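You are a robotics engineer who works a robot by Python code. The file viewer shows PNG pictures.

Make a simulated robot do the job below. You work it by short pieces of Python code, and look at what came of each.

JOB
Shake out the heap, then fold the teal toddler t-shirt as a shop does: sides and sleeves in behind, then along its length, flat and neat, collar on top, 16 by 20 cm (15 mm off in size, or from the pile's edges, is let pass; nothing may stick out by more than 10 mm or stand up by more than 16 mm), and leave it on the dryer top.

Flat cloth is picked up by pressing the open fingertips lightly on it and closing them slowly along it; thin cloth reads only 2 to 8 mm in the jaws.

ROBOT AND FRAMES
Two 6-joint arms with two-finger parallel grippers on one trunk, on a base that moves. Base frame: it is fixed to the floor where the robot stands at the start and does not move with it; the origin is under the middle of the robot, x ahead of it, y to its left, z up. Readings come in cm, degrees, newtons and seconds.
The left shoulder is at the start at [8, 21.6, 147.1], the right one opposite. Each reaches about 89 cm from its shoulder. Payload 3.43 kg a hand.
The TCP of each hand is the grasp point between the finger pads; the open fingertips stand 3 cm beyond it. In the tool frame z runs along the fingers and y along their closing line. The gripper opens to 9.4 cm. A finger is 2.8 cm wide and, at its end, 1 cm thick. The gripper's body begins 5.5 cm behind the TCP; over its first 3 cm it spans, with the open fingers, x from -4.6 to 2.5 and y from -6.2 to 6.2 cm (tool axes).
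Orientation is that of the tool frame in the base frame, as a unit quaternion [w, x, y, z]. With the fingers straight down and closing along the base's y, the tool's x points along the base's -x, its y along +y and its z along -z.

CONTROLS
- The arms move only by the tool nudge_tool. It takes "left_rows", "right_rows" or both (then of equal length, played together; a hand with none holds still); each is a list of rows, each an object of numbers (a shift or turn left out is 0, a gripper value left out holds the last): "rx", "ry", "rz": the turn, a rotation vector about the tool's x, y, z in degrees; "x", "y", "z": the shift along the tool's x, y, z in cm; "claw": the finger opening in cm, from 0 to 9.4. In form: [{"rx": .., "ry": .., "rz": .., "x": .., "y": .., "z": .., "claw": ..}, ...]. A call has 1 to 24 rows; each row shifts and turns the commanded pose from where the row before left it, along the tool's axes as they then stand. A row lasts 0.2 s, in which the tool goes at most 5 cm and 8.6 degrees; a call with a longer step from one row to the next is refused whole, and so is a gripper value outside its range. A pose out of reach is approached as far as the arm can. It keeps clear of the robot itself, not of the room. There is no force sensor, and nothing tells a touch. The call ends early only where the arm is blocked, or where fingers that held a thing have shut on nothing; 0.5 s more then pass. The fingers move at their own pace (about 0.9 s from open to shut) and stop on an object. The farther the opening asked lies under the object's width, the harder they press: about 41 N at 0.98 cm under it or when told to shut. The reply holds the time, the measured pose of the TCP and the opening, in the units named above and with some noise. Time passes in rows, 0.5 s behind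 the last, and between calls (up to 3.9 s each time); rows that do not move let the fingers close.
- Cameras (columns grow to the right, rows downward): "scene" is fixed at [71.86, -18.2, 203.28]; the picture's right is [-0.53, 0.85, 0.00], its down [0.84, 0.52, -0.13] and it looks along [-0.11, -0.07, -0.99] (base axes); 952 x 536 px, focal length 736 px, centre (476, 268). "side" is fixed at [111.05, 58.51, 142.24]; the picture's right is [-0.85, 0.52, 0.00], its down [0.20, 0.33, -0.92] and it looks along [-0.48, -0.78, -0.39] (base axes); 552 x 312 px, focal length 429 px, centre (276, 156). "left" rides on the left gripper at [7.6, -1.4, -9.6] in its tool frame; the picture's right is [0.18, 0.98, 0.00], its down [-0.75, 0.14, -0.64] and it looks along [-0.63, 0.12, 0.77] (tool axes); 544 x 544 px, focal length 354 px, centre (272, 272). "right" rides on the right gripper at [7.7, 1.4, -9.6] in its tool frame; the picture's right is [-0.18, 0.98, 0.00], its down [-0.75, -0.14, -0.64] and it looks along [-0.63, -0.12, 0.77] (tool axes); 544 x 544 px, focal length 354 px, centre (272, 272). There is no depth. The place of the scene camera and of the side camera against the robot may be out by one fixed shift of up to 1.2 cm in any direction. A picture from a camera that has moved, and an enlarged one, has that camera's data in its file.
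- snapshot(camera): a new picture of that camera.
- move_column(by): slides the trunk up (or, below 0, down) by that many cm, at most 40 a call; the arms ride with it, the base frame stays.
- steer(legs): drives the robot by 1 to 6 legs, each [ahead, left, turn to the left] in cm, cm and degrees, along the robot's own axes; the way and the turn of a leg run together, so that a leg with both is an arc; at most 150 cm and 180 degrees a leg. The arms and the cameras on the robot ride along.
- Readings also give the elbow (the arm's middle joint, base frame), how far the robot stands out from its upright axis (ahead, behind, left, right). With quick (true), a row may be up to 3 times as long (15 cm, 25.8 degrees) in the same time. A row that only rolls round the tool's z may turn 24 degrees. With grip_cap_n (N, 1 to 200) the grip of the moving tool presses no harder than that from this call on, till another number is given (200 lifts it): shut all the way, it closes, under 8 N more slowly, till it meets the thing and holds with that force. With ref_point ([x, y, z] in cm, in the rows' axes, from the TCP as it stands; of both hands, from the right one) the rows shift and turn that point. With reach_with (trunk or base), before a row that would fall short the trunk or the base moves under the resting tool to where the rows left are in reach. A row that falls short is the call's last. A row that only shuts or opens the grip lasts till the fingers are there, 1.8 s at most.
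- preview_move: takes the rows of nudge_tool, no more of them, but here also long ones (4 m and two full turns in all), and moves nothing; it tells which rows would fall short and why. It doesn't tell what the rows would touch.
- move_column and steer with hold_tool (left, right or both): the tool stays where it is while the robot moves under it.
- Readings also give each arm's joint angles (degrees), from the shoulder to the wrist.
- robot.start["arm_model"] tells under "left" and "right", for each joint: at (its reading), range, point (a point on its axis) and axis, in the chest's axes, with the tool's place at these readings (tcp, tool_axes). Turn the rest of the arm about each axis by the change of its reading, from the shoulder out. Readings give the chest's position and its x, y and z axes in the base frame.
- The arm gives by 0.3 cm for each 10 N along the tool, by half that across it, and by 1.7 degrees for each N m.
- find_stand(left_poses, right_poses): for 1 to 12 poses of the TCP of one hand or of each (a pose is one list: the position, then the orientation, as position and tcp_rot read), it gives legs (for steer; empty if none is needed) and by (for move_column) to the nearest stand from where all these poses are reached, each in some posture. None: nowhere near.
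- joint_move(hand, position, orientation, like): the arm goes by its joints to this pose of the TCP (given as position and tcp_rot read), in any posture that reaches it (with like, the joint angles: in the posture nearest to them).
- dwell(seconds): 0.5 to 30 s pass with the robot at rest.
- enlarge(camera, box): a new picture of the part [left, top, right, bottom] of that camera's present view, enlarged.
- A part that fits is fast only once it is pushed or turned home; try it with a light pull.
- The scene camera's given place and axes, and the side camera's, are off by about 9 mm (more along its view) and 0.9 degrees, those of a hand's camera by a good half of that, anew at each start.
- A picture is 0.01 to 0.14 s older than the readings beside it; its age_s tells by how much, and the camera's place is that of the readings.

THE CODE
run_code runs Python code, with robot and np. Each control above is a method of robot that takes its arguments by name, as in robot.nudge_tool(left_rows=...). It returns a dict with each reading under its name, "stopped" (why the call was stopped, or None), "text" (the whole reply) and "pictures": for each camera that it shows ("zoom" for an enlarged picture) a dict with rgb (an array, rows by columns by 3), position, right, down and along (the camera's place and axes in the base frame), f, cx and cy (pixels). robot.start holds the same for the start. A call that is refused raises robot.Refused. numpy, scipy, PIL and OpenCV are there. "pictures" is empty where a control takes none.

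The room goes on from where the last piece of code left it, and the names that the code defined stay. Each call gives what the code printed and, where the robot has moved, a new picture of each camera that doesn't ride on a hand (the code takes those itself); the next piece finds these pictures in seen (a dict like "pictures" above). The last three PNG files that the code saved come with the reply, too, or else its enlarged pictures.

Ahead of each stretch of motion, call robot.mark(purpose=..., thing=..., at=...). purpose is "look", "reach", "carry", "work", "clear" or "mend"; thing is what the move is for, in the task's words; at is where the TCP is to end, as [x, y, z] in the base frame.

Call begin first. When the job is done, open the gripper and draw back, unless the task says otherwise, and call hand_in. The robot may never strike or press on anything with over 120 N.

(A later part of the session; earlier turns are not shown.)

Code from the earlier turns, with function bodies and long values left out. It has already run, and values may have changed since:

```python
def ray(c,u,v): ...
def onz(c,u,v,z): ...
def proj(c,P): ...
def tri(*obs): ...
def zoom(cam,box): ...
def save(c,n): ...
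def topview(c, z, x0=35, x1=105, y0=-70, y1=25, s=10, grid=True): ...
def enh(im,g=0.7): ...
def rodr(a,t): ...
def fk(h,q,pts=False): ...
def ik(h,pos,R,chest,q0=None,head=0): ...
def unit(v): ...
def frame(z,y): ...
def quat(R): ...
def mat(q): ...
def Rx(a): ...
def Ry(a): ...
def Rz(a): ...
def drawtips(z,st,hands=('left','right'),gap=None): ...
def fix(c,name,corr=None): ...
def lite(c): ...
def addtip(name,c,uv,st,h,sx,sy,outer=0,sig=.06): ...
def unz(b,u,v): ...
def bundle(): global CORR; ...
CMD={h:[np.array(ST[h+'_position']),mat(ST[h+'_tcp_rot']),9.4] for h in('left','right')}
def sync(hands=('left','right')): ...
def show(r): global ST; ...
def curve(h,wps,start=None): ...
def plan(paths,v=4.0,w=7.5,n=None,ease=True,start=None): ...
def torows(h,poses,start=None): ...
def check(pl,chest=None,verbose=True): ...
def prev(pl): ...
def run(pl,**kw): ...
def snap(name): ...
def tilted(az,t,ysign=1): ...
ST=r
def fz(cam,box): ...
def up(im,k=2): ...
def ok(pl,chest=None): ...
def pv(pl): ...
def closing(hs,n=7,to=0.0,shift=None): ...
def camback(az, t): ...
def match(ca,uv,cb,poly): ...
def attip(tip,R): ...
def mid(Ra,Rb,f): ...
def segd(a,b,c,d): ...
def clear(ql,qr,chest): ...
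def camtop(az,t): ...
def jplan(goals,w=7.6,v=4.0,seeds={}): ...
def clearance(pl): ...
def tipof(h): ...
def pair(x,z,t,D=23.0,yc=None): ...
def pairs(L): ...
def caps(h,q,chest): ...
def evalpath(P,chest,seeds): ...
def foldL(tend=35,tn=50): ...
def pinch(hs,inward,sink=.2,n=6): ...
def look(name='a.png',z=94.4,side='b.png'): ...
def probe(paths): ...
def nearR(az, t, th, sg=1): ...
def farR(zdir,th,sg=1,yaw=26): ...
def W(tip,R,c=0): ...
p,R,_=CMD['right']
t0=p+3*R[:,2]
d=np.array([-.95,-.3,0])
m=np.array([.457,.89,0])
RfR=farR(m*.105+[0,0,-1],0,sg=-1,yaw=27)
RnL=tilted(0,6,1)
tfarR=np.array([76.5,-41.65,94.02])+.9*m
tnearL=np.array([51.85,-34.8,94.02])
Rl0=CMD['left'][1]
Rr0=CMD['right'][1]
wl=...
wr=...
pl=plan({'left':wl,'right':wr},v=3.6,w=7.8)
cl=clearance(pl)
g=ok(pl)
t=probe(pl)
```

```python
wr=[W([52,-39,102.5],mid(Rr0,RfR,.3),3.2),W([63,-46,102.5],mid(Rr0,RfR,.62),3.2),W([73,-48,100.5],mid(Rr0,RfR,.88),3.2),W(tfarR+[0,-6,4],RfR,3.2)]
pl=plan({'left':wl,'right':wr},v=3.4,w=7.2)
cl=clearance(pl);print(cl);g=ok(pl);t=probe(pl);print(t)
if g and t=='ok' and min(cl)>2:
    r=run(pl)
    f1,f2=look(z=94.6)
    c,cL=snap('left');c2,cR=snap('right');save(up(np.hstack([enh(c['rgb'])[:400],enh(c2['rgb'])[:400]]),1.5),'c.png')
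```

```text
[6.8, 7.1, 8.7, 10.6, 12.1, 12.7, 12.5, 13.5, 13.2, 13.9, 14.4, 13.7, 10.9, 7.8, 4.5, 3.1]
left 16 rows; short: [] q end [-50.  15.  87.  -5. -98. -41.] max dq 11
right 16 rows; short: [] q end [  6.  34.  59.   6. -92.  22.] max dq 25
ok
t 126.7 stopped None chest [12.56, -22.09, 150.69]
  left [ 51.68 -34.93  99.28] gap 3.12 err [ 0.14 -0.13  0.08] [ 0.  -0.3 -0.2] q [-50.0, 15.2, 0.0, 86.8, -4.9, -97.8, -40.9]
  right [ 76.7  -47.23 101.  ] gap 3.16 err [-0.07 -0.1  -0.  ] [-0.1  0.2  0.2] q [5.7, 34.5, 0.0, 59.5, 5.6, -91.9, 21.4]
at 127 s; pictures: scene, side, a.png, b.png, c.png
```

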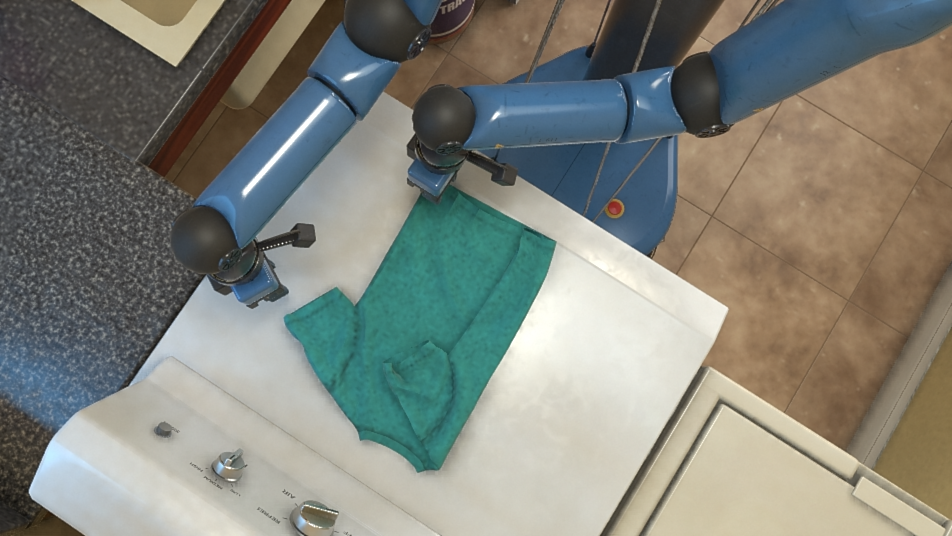

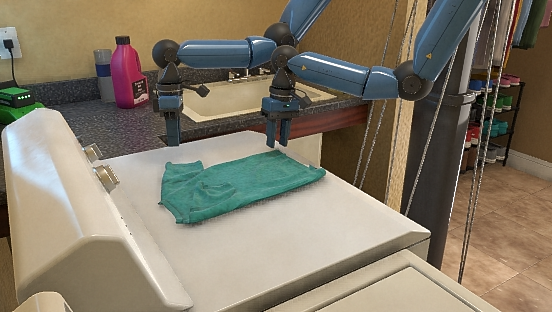

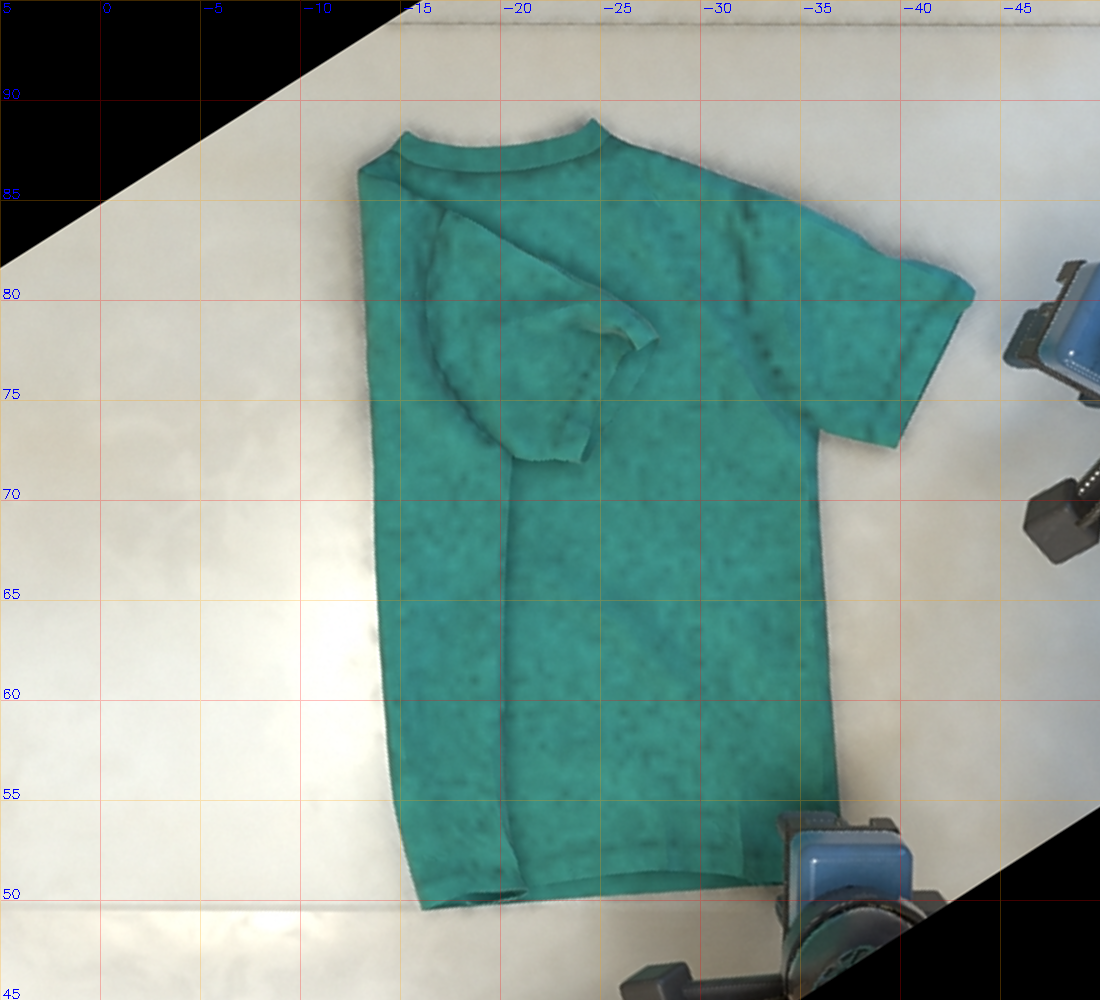

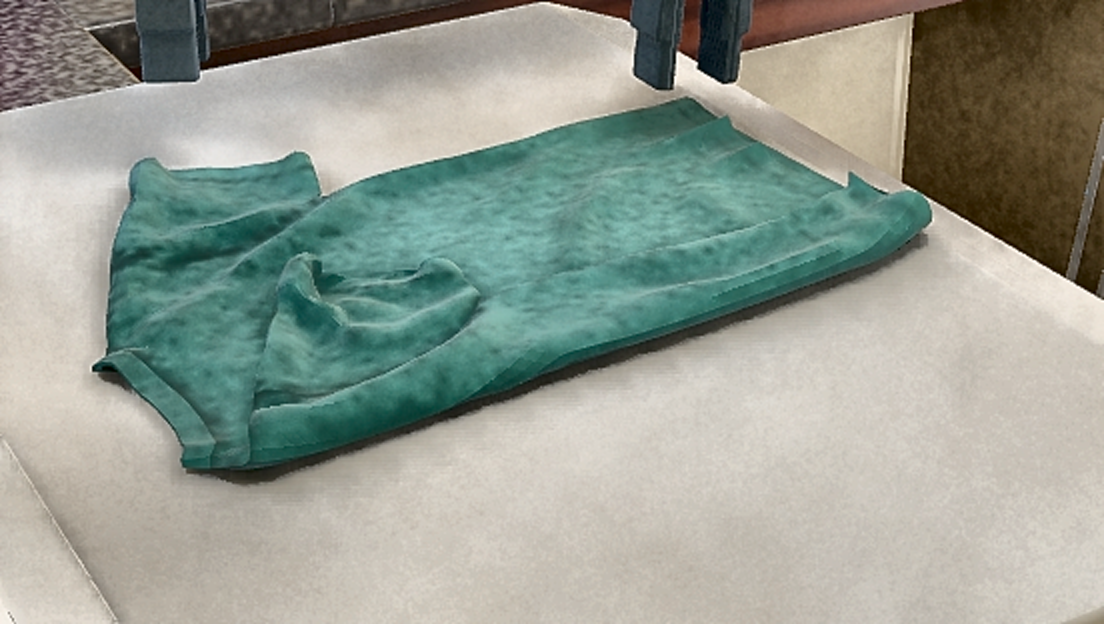

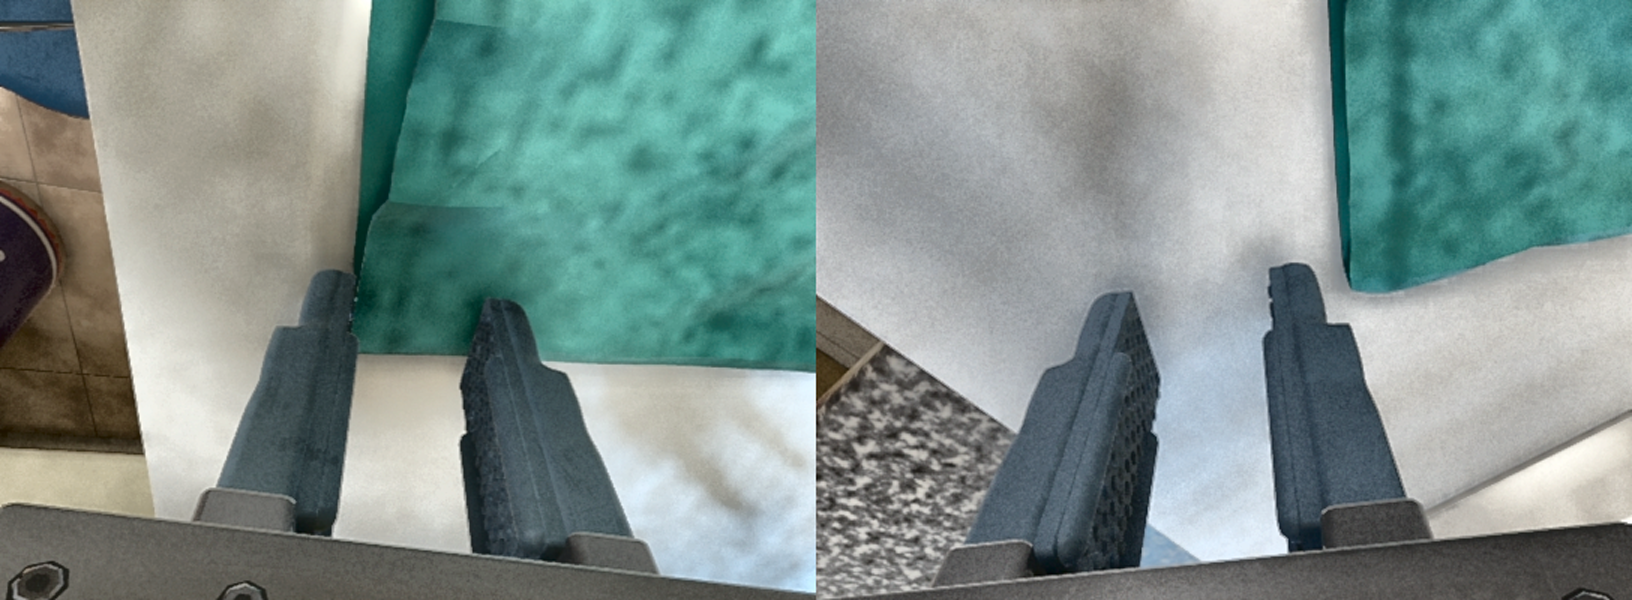

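```python
tnearL=np.array([51.7,-34.75,93.98])
pl={'left':[W(tnearL+[0,0,dz],RnL,3.2) for dz in (1.2,.5,.1,0)]}
keep=CMD['left'];CMD['left']=list(pl['left'][-1]);pl['left']+=pinch(['left'],{'left':[1,0,0]},sink=.25)['left'];CMD['left']=keep
if ok(pl) and probe(pl)=='ok':
    r=run(pl)
    f1,f2=look(z=94.6,side=None)
    c,cL=fz('left',[150,100,390,340]);save(up(enh(c['rgb'])),'c.png')
```

```text
left 11 rows; short: [] q end [-49.  16.  81.  -4. -93. -42.] max dq 2
t 129.1 stopped None chest [12.56, -22.08, 150.69]
  left [ 52.98 -34.82  96.9 ] gap 0.39 err [ 0.19 -0.07  0.19] [ 0.  -0.3 -0.2] q [-48.6, 16.3, 0.0, 81.0, -4.7, -93.0, -41.8]
  right [ 76.69 -47.22 101.01] gap 3.16 err [-0.08 -0.09  0.01] [0.1 0.1 0.1] q [5.7, 34.4, 0.0, 59.6, 5.6, -91.9, 21.5]
at 129 s; pictures: scene, side, a.png, c.png
```

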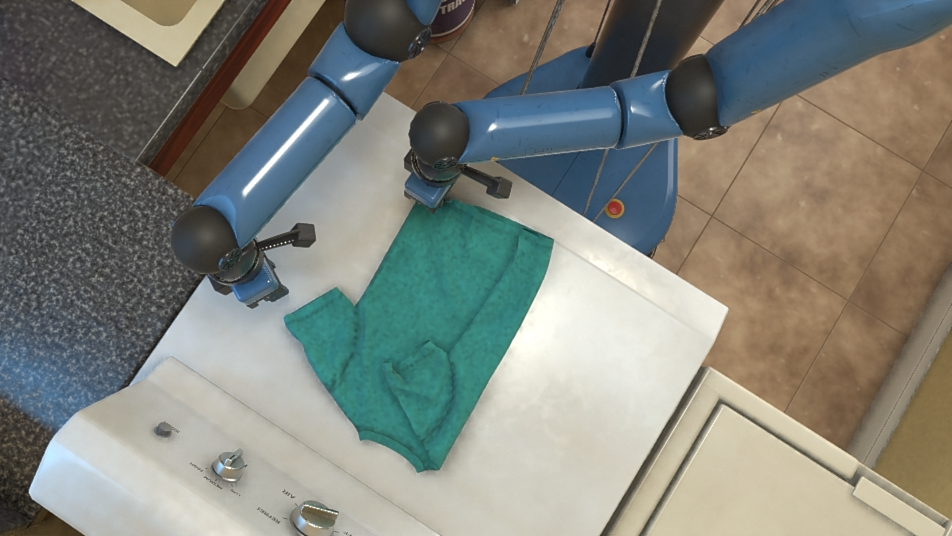

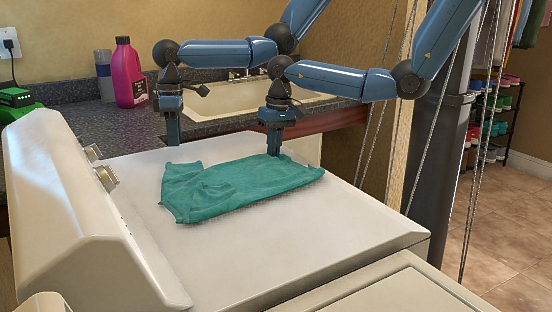

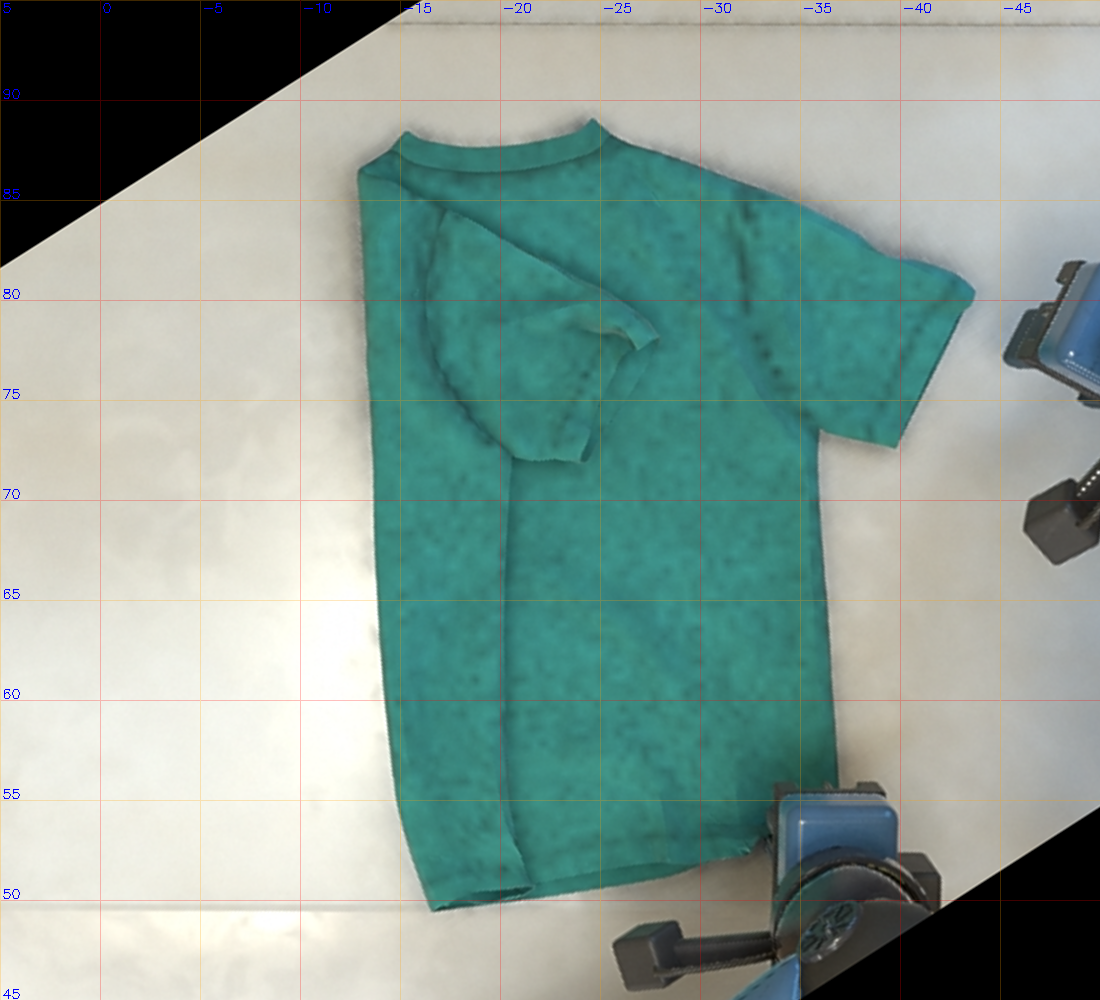

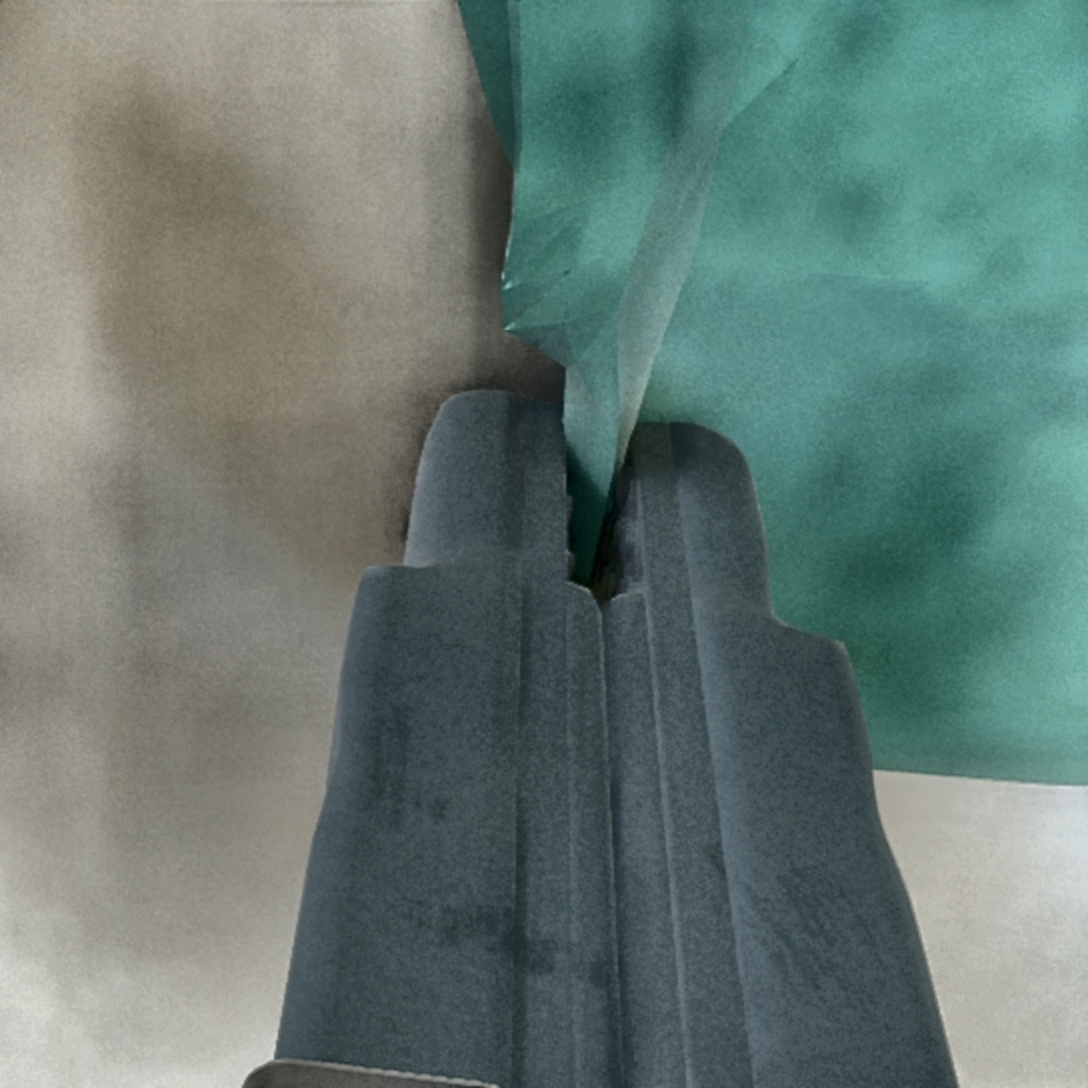

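```python
Rn=nearR(-14,21,4,sg=-1)
wl=[W([53.05,-34.8,94.3],mid(RnL,Rn,.4)),W([53.0,-34.8,94.55],mid(RnL,Rn,.8)),W([53.0,-34.8,94.7],Rn)]
tfarR=np.array([76.5,-41.65,94.05])+.85*m+[.08,.09,0]
wr=[W(tfarR+[0,-1.3,2.9],RfR,3.2),W(tfarR+[0,-.1,1],RfR,3.2),W(tfarR,RfR,3.2)]
pl=plan({'left':wl,'right':wr},v=1.6,w=6.5)
cl=clearance(pl);print(cl);g=ok(pl);t=probe(pl);print(t)
robot.mark(purpose='reach',thing='right cuff of the t-shirt',at=list(wr[-1][0]))
if g and t=='ok' and min(cl)>2:
    r=run(pl)
    c,cR=fz('right',[160,100,400,340]);save(up(enh(c['rgb'])),'c.png')
```

```text
[3.9, 3.3, 2.8, 2.5, 2.3, 2.5, 2.8]
left 7 rows; short: [] q end [-53.   8.  92. -13. -83. -37.] max dq 3
right 7 rows; short: [] q end [ -1.  35.  51.   5. -83.  27.] max dq 3
ok
t 131.2 stopped None chest [12.57, -22.1, 150.69]
  left [ 52.03 -34.65  97.7 ] gap 0.39 err [ 0.07 -0.11  0.2 ] [-0.2 -0.2  0.1] q [-53.0, 7.5, 0.0, 91.9, -13.2, -82.7, -36.6]
  right [ 76.74 -41.17  97.06] gap 3.16 err [-0.09 -0.09  0.03] [0.1 0.1 0.1] q [-0.6, 34.9, 0.0, 51.7, 5.4, -83.9, 27.0]
at 131 s; pictures: scene, side, c.png
```

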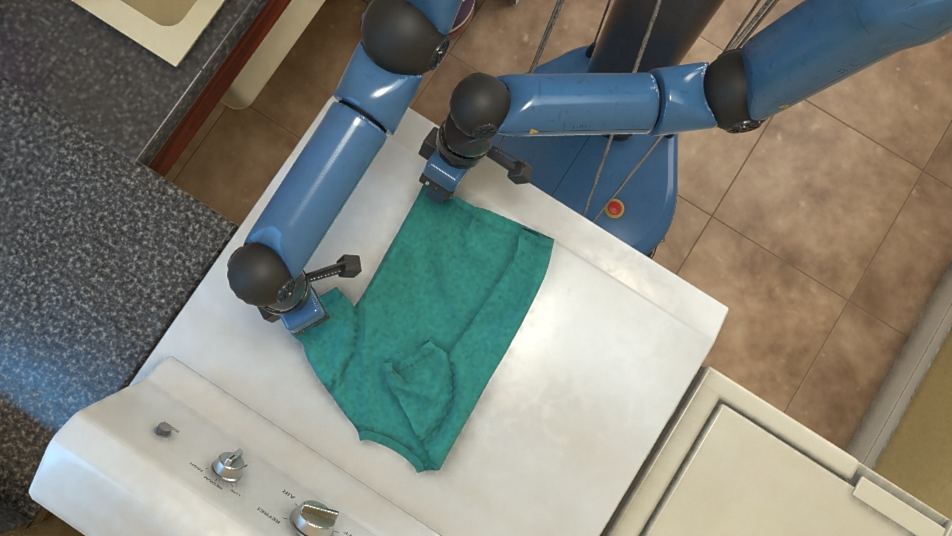

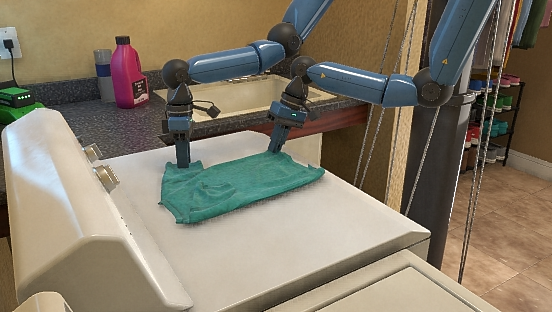

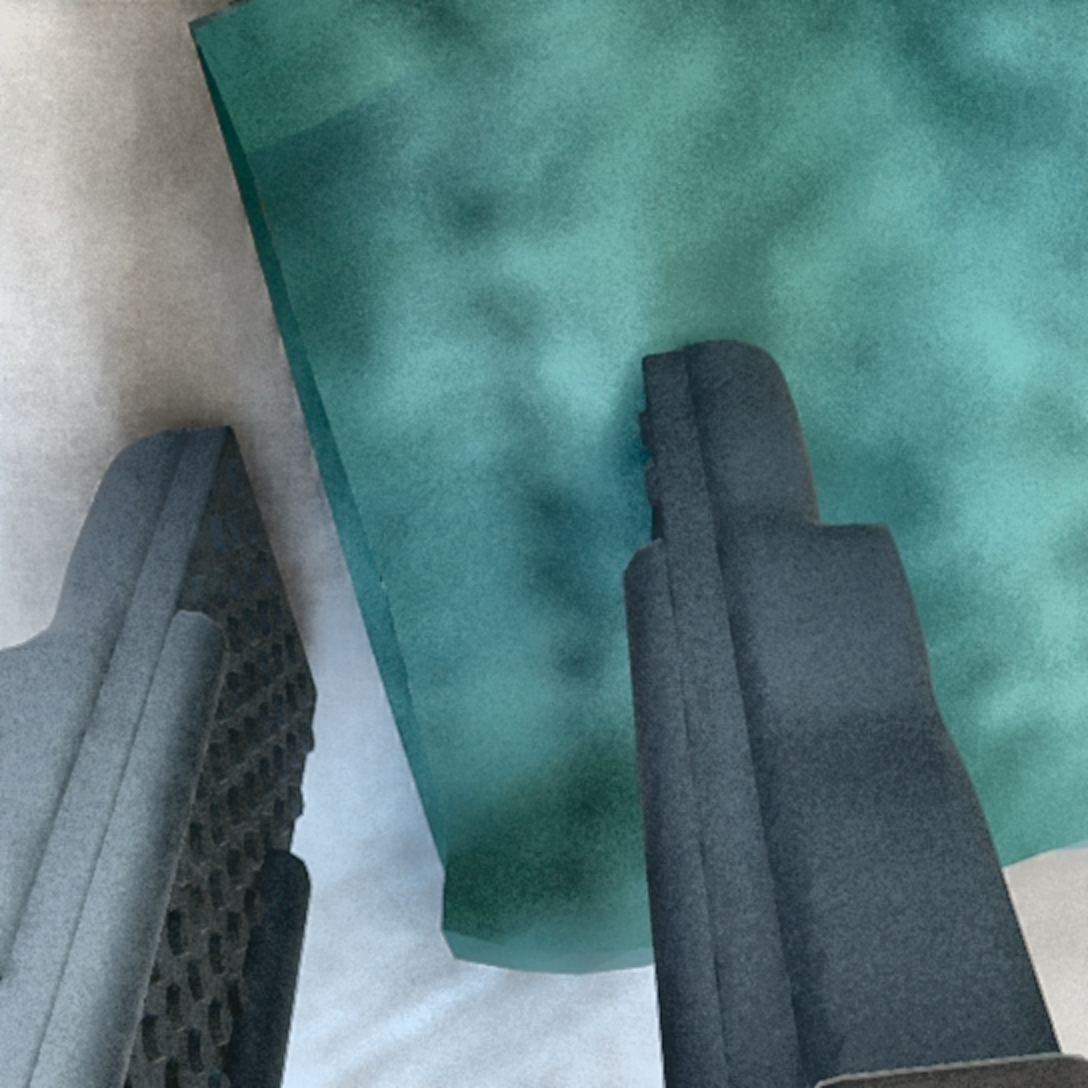

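```python
r=run(pinch(['right'],{'right':m},sink=.28))
print(tipof('right'))
farRt=[W([77.6,-39.0,96.2],farR([.15,.25,-1],15,sg=-1,yaw=26)),W([77.5,-36.3,99.8],farR([.25,.2,-1],45,sg=-1,yaw=24)),W([77.2,-30.5,101.2],farR([.35,-.1,-1],100,sg=-1,yaw=24)),
      W([77.0,-25.5,100.1],farR([.48,-.42,-1],150,sg=-1,yaw=24)),W([76.9,-23,99.0],farR([.53,-.55,-1],172,sg=-1,yaw=24))]
nearRt=[W([52.95,-34.6,95.6],nearR(-28,34,22,-1)),W([52.9,-33.9,97.0],nearR(-37,51,60,-1)),W([52.8,-31.7,98.0],nearR(-30,63,108,-1)),
       W([52.8,-29.3,97.3],nearR(-15,56,152,-1)),W([52.8,-28.1,96.2],nearR(-7,50,180,-1))]
plF=plan({'right':farRt,'left':nearRt},v=2.2,w=7.2)
cl=clearance(plF);print(min(cl));g=ok(plF)
N=len(plF['left']);sub=list(range(1,N-1,2))+[N-1]
t=probe({h:[plF[h][i] for i in sub] for h in plF});print(t)
robot.mark(purpose='work',thing='fold the right side and sleeve of the t-shirt in',at=list(farRt[-1][0]))
if g and t=='ok' and min(cl)>2 and ST['right_finger_gap']>.12:
    r=run(plF)
    f1,f2=look(z=95)
    c,cL=snap('left');c2,cR=snap('right');save(np.hstack([enh(c['rgb']),enh(c2['rgb'])]),'c.png')
```

```text
t 133.0 stopped None chest [12.51, -22.06, 150.69]
  left [ 52.04 -34.63  97.69] gap 0.39 err [ 0.08 -0.09  0.19] [-0.2 -0.4  0.1] q [-53.0, 7.6, 0.0, 91.8, -13.2, -82.6, -36.6]
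  right [ 77.41 -39.92  96.91] gap 0.35 err [-0.05 -0.08  0.16] [0.1 0.  0.1] q [-1.8, 36.8, 0.0, 47.9, 5.4, -81.9, 28.1]
[ 77.60794663 -39.55809081  93.77      ]
3.7
right 27 rows; short: [] q end [-34.  36.  49. -37. -80.  12.] max dq 6
left 27 rows; short: [] q end [-60. -10. 101. -43. -64. 158.] max dq 12
ok
t 139.6 stopped None chest [12.55, -22.06, 150.69]
  left [ 50.66 -27.91  98.22] gap 0.35 err [ 0.14 -0.09  0.09] [ 0.  -0.1  0.3] q [-60.4, -9.7, 0.0, 101.0, -43.5, -63.9, 158.2]
  right [ 75.59 -21.75 101.42] gap 0.31 err [-0.05 -0.06  0.04] [ 0.  -0.1 -0.1] q [-33.6, 35.9, 0.0, 50.2, -37.3, -80.7, 12.4]
at 140 s; pictures: scene, side, a.png, b.png, c.png
```

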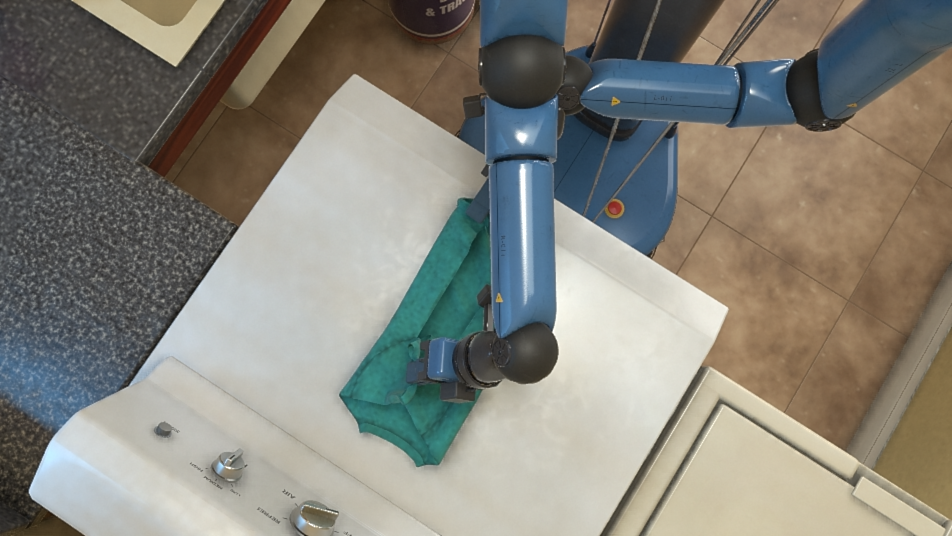

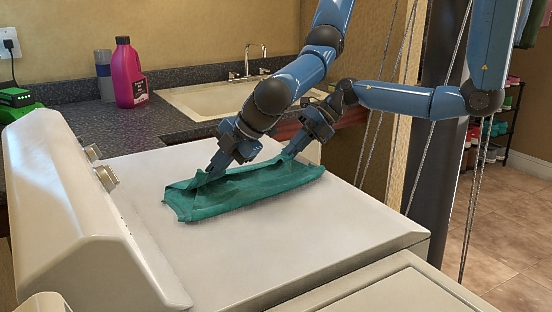

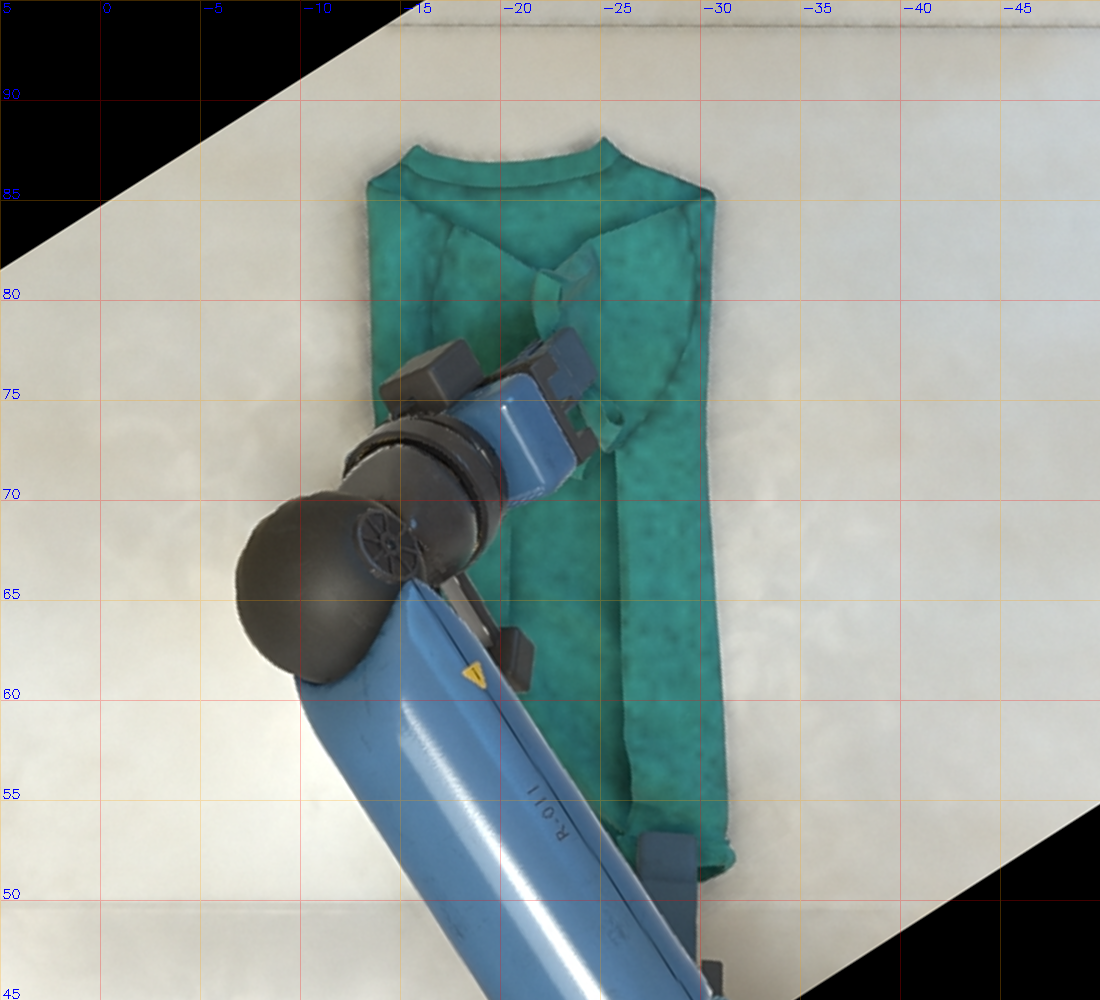

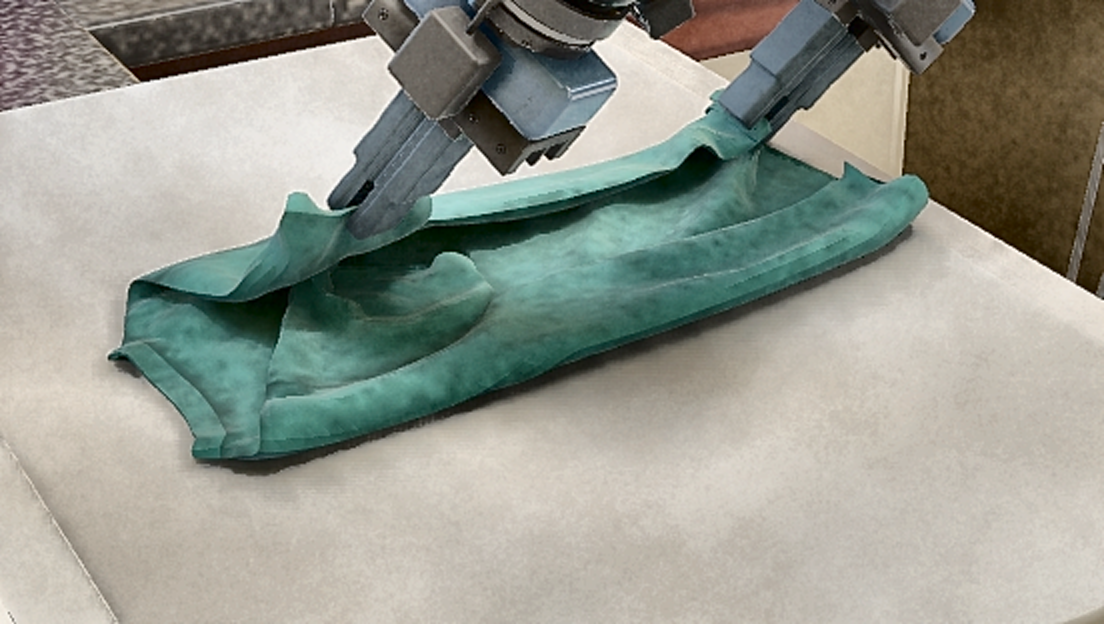

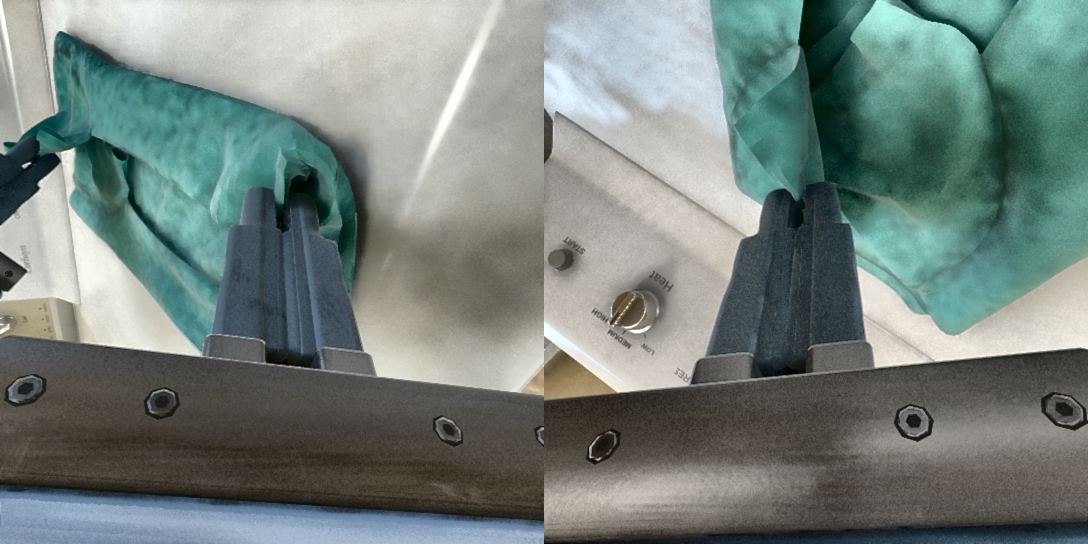

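```python
fw=[W([76.8,-22,98.6],farR([.54,-.58,-1],177,sg=-1,yaw=27)),W([76.7,-21.0,98.2],farR([.55,-.6,-1],180,sg=-1,yaw=29))]
nw=[W([52.75,-27.7,96.15],nearR(-7,50,180,-1)),W([52.7,-27.3,96.1],nearR(-7,50,180,-1))]
pl=plan({'right':fw,'left':nw},v=.9,w=6.5)
if ok(pl) and probe(pl)=='ok':
    r=run(pl)
    f1,f2=look(z=95)
```

```text
right 4 rows; short: [] q end [-36.  41.  39. -40. -78.  12.] max dq 4
left 4 rows; short: [] q end [-60. -11. 102. -43. -63. 158.] max dq 0
t 140.9 stopped None chest [12.56, -22.06, 150.69]
  left [ 50.49 -27.08  98.1 ] gap 0.35 err [ 0.07 -0.06  0.07] [ 0.  -0.1  0.3] q [-59.9, -10.9, 0.0, 101.9, -43.4, -63.4, 157.9]
  right [ 75.33 -19.67 100.53] gap 0.31 err [-0.09 -0.07  0.  ] [-0.3  0.   0.1] q [-36.1, 40.5, 0.0, 39.6, -40.0, -78.4, 11.7]
at 141 s; pictures: scene, side, a.png, b.png
```

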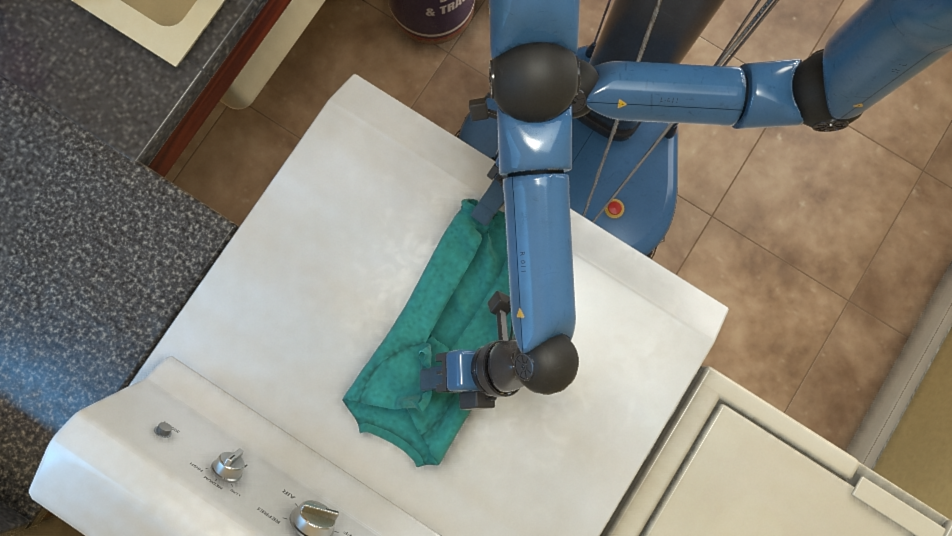

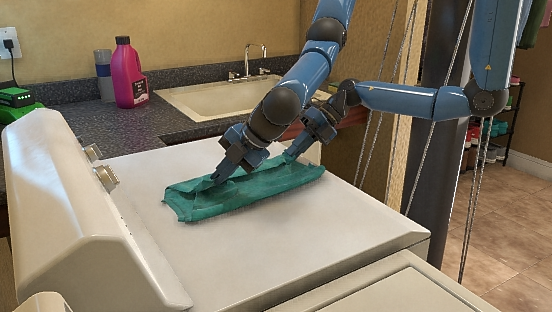

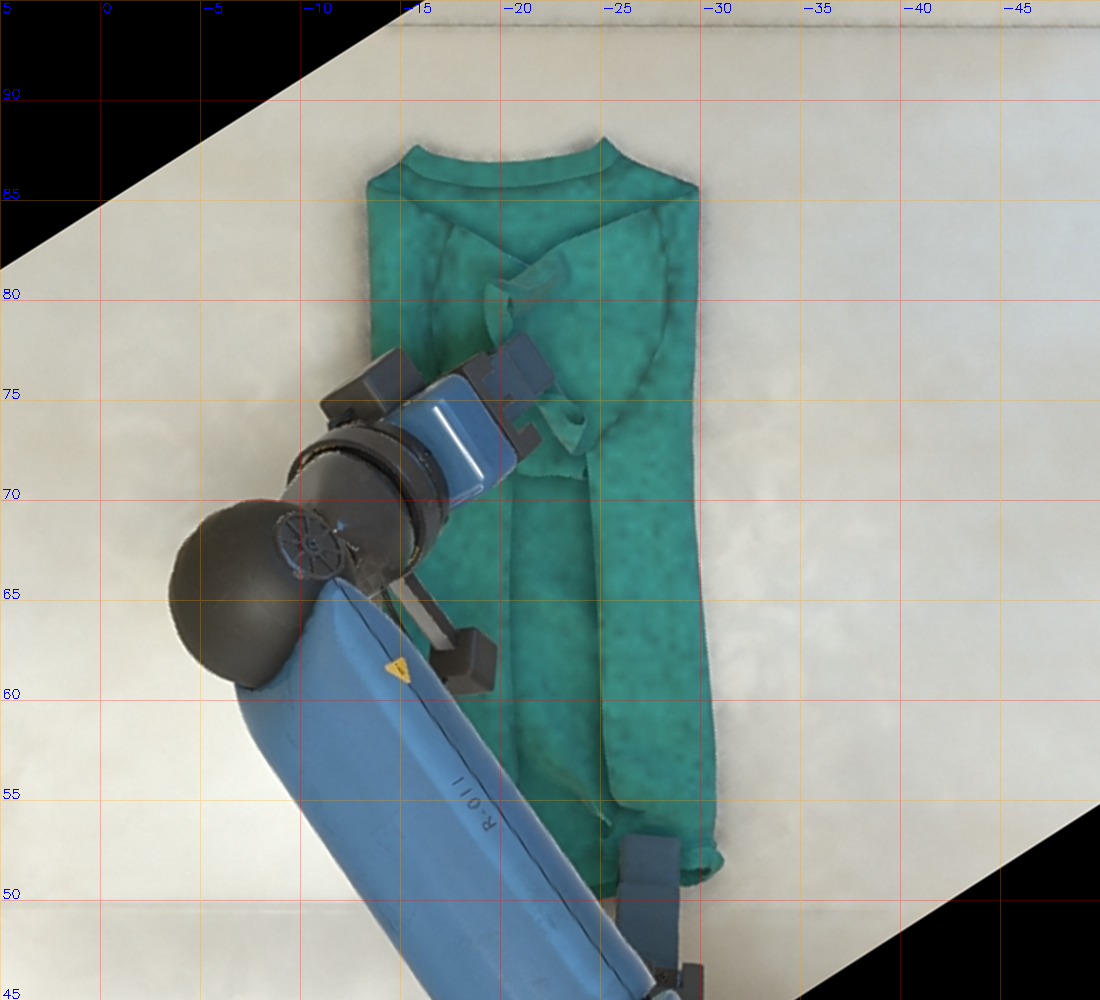

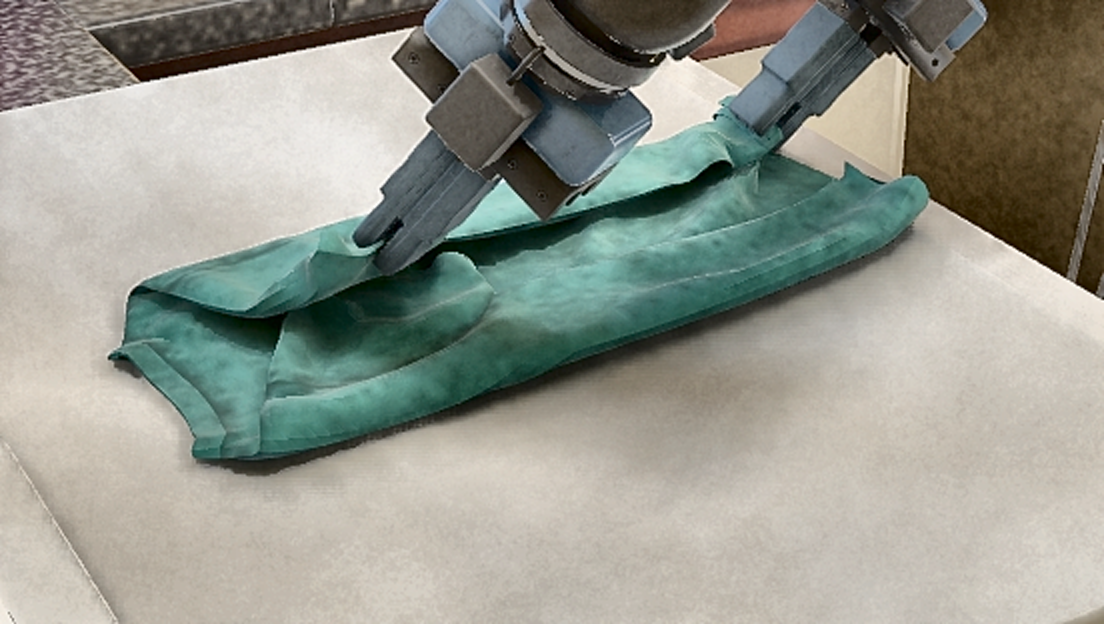

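```python
pl={}
R=farR([.55,-.6,-1],180,sg=-1,yaw=30);t0=np.array([76.6,-20.4,97.6]);d=np.array([-.45,.89,0])
pl['right']=[W((t0+tipof('right'))/2,R),W(t0,R),W(t0,R,2),W(t0,R,2),W(t0,R,2)]+[W(t0+d*a+[0,0,z],R,c) for a,z,c in [(.9,0,2),(2.1,.1,2),(3.5,.8,2),(4.2,2.8,2.4),(4.2,4.8,2.8)]]
R=CMD['left'][1];t0=np.array([52.6,-27.0,96.0]);d=np.array([-.97,.2,0])
pl['left']=[W((t0+tipof('left'))/2,R),W(t0,R),W(t0,R,1.8),W(t0,R,1.8),W(t0,R,1.8)]+[W(t0+d*a+[0,y,z],Rz(-az)@R,c) for a,y,z,az,c in [(.8,0,0,2,1.8),(1.9,0,.2,5,1.8),(3.1,.5,.9,8,1.8),(3.6,2.5,2.6,9,2.4),(3.6,4.5,3.8,9,2.8)]]
robot.mark(purpose='clear',thing='right flap of the t-shirt',at=list(pl['right'][-1][0]))
print(min(clearance(pl)));t=probe(pl);print(t)
if ok(pl) and t=='ok':
    r=run(pl)
    f1,f2=look(z=95)
    c,cL=snap('left');c2,cR=snap('right');save(np.hstack([enh(c['rgb']),enh(c2['rgb'])]),'c.png')
```

```text
7.1
ok
right 10 rows; short: [] q end [-41.  41.  46. -39. -87.  10.] max dq 7
left 10 rows; short: [] q end [-55. -25. 119. -35. -57. 144.] max dq 6
t 144.0 stopped None chest [12.61, -22.09, 150.69]
  left [ 47.   -21.22 101.82] gap 2.85 err [ 0.1  -0.07  0.09] [-0.   0.   0.2] q [-55.4, -25.1, 0.0, 119.4, -35.5, -57.3, 143.6]
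  right [ 73.43 -15.33 104.72] gap 2.85 err [-0.   -0.06 -0.01] [-0.2  0.1  0.1] q [-40.7, 41.0, 0.0, 46.3, -39.3, -86.9, 9.9]
at 144 s; pictures: scene, side, a.png, b.png, c.png
```

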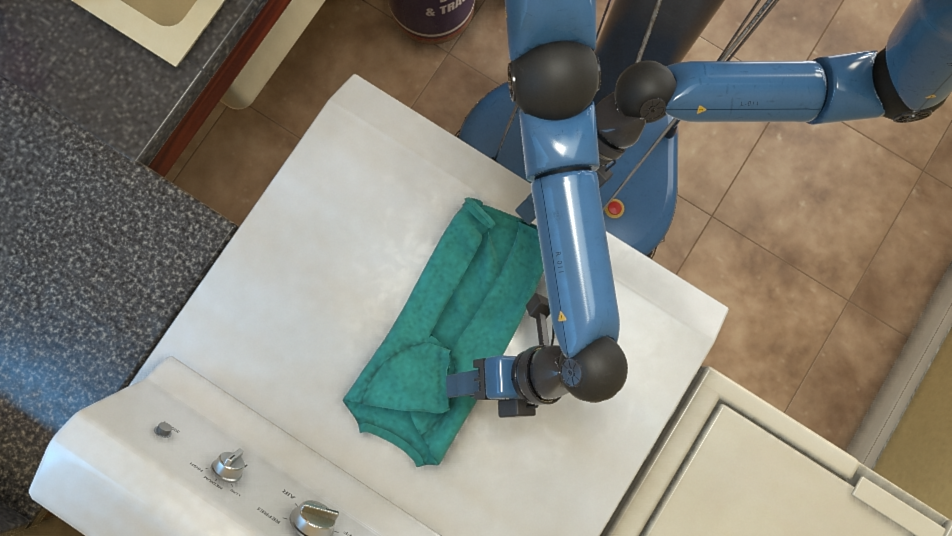

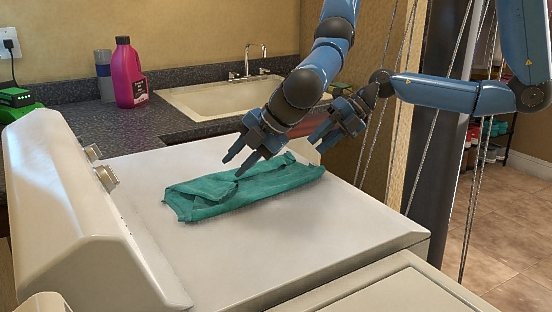

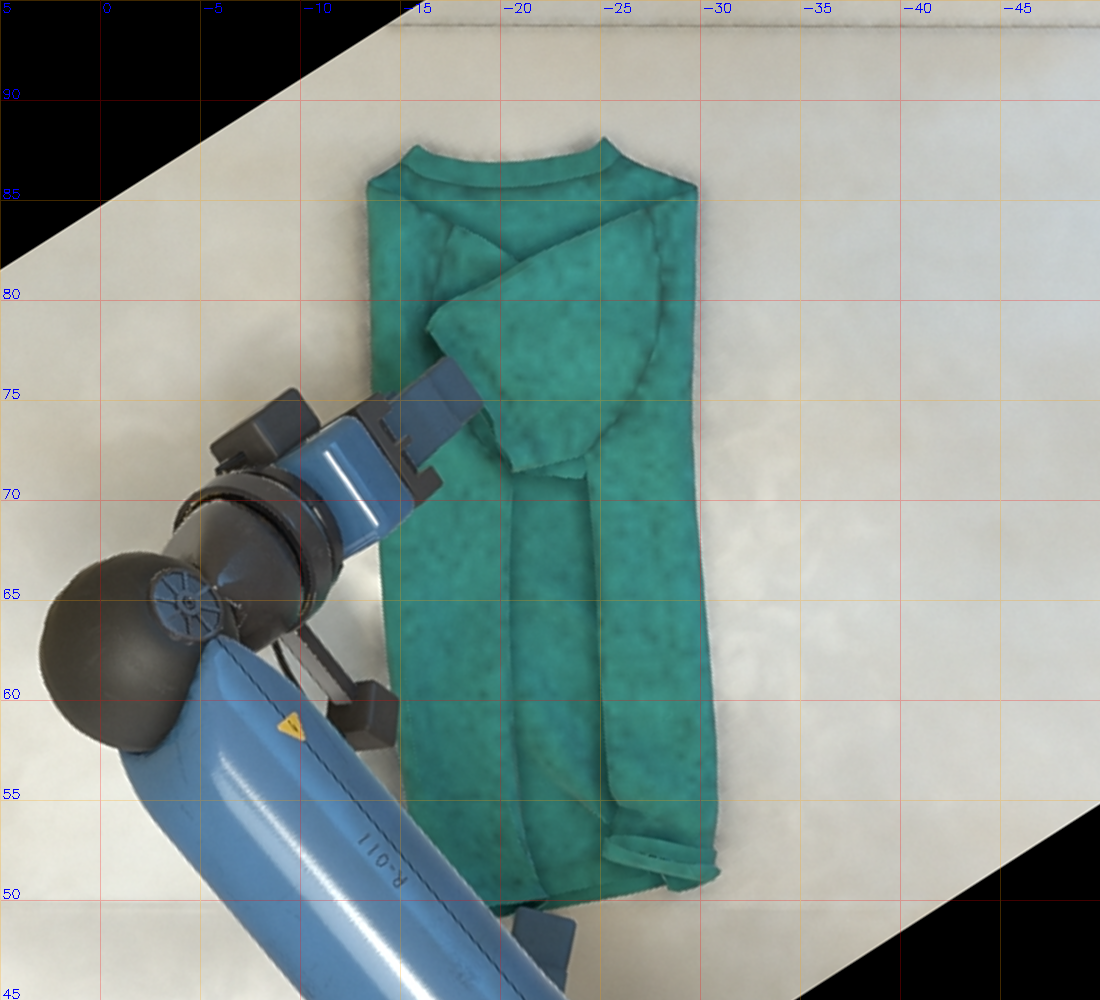

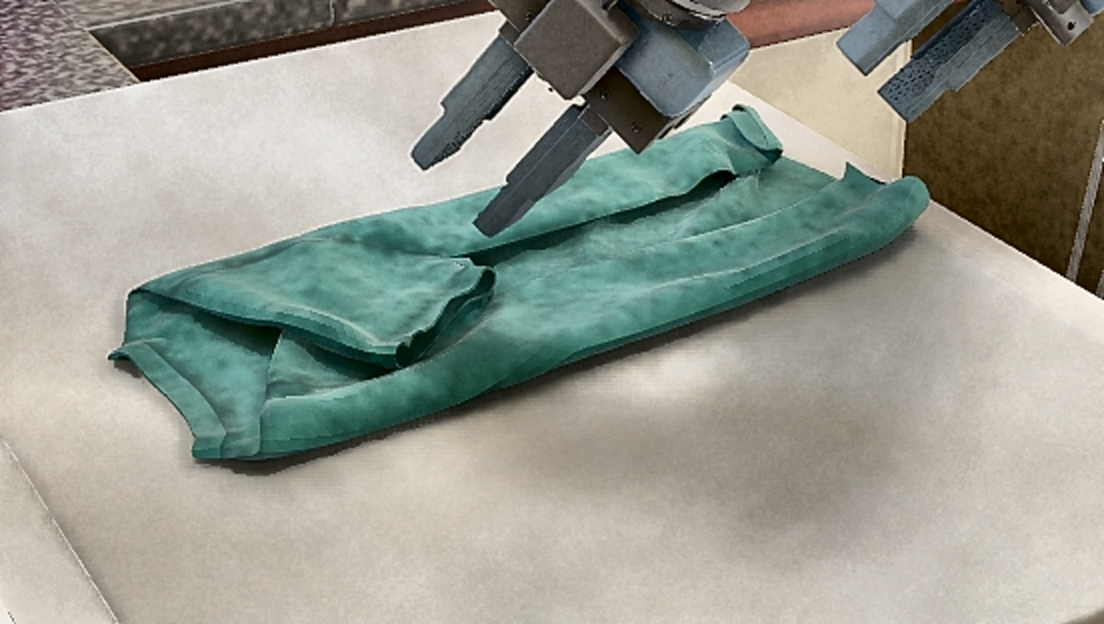

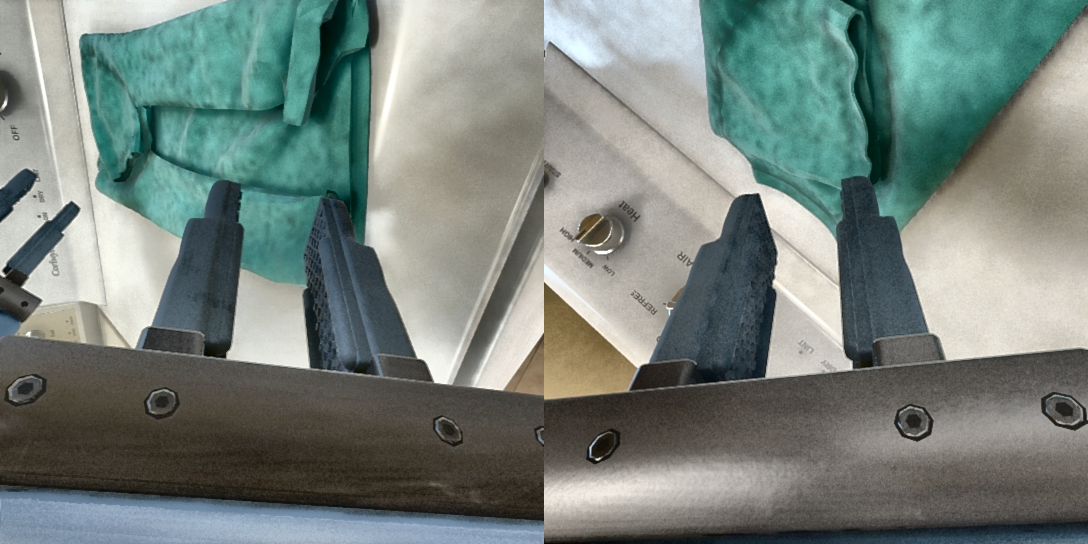

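```python
fL,cL=fz('left',[230,0,400,170]);save(up(enh(fL['rgb'])),'a.png')
f3,s3=fz('scene',[440,180,560,260]);save(topview(f3,95.3,x0=46,x1=60,y0=-34,y1=-12,s=48),'b.png')
f4,s4=fz('side',[250,140,342,192]);save(up(enh(f4['rgb'])),'c.png')
```

```text
at 144 s; pictures: a.png, b.png, c.png
```

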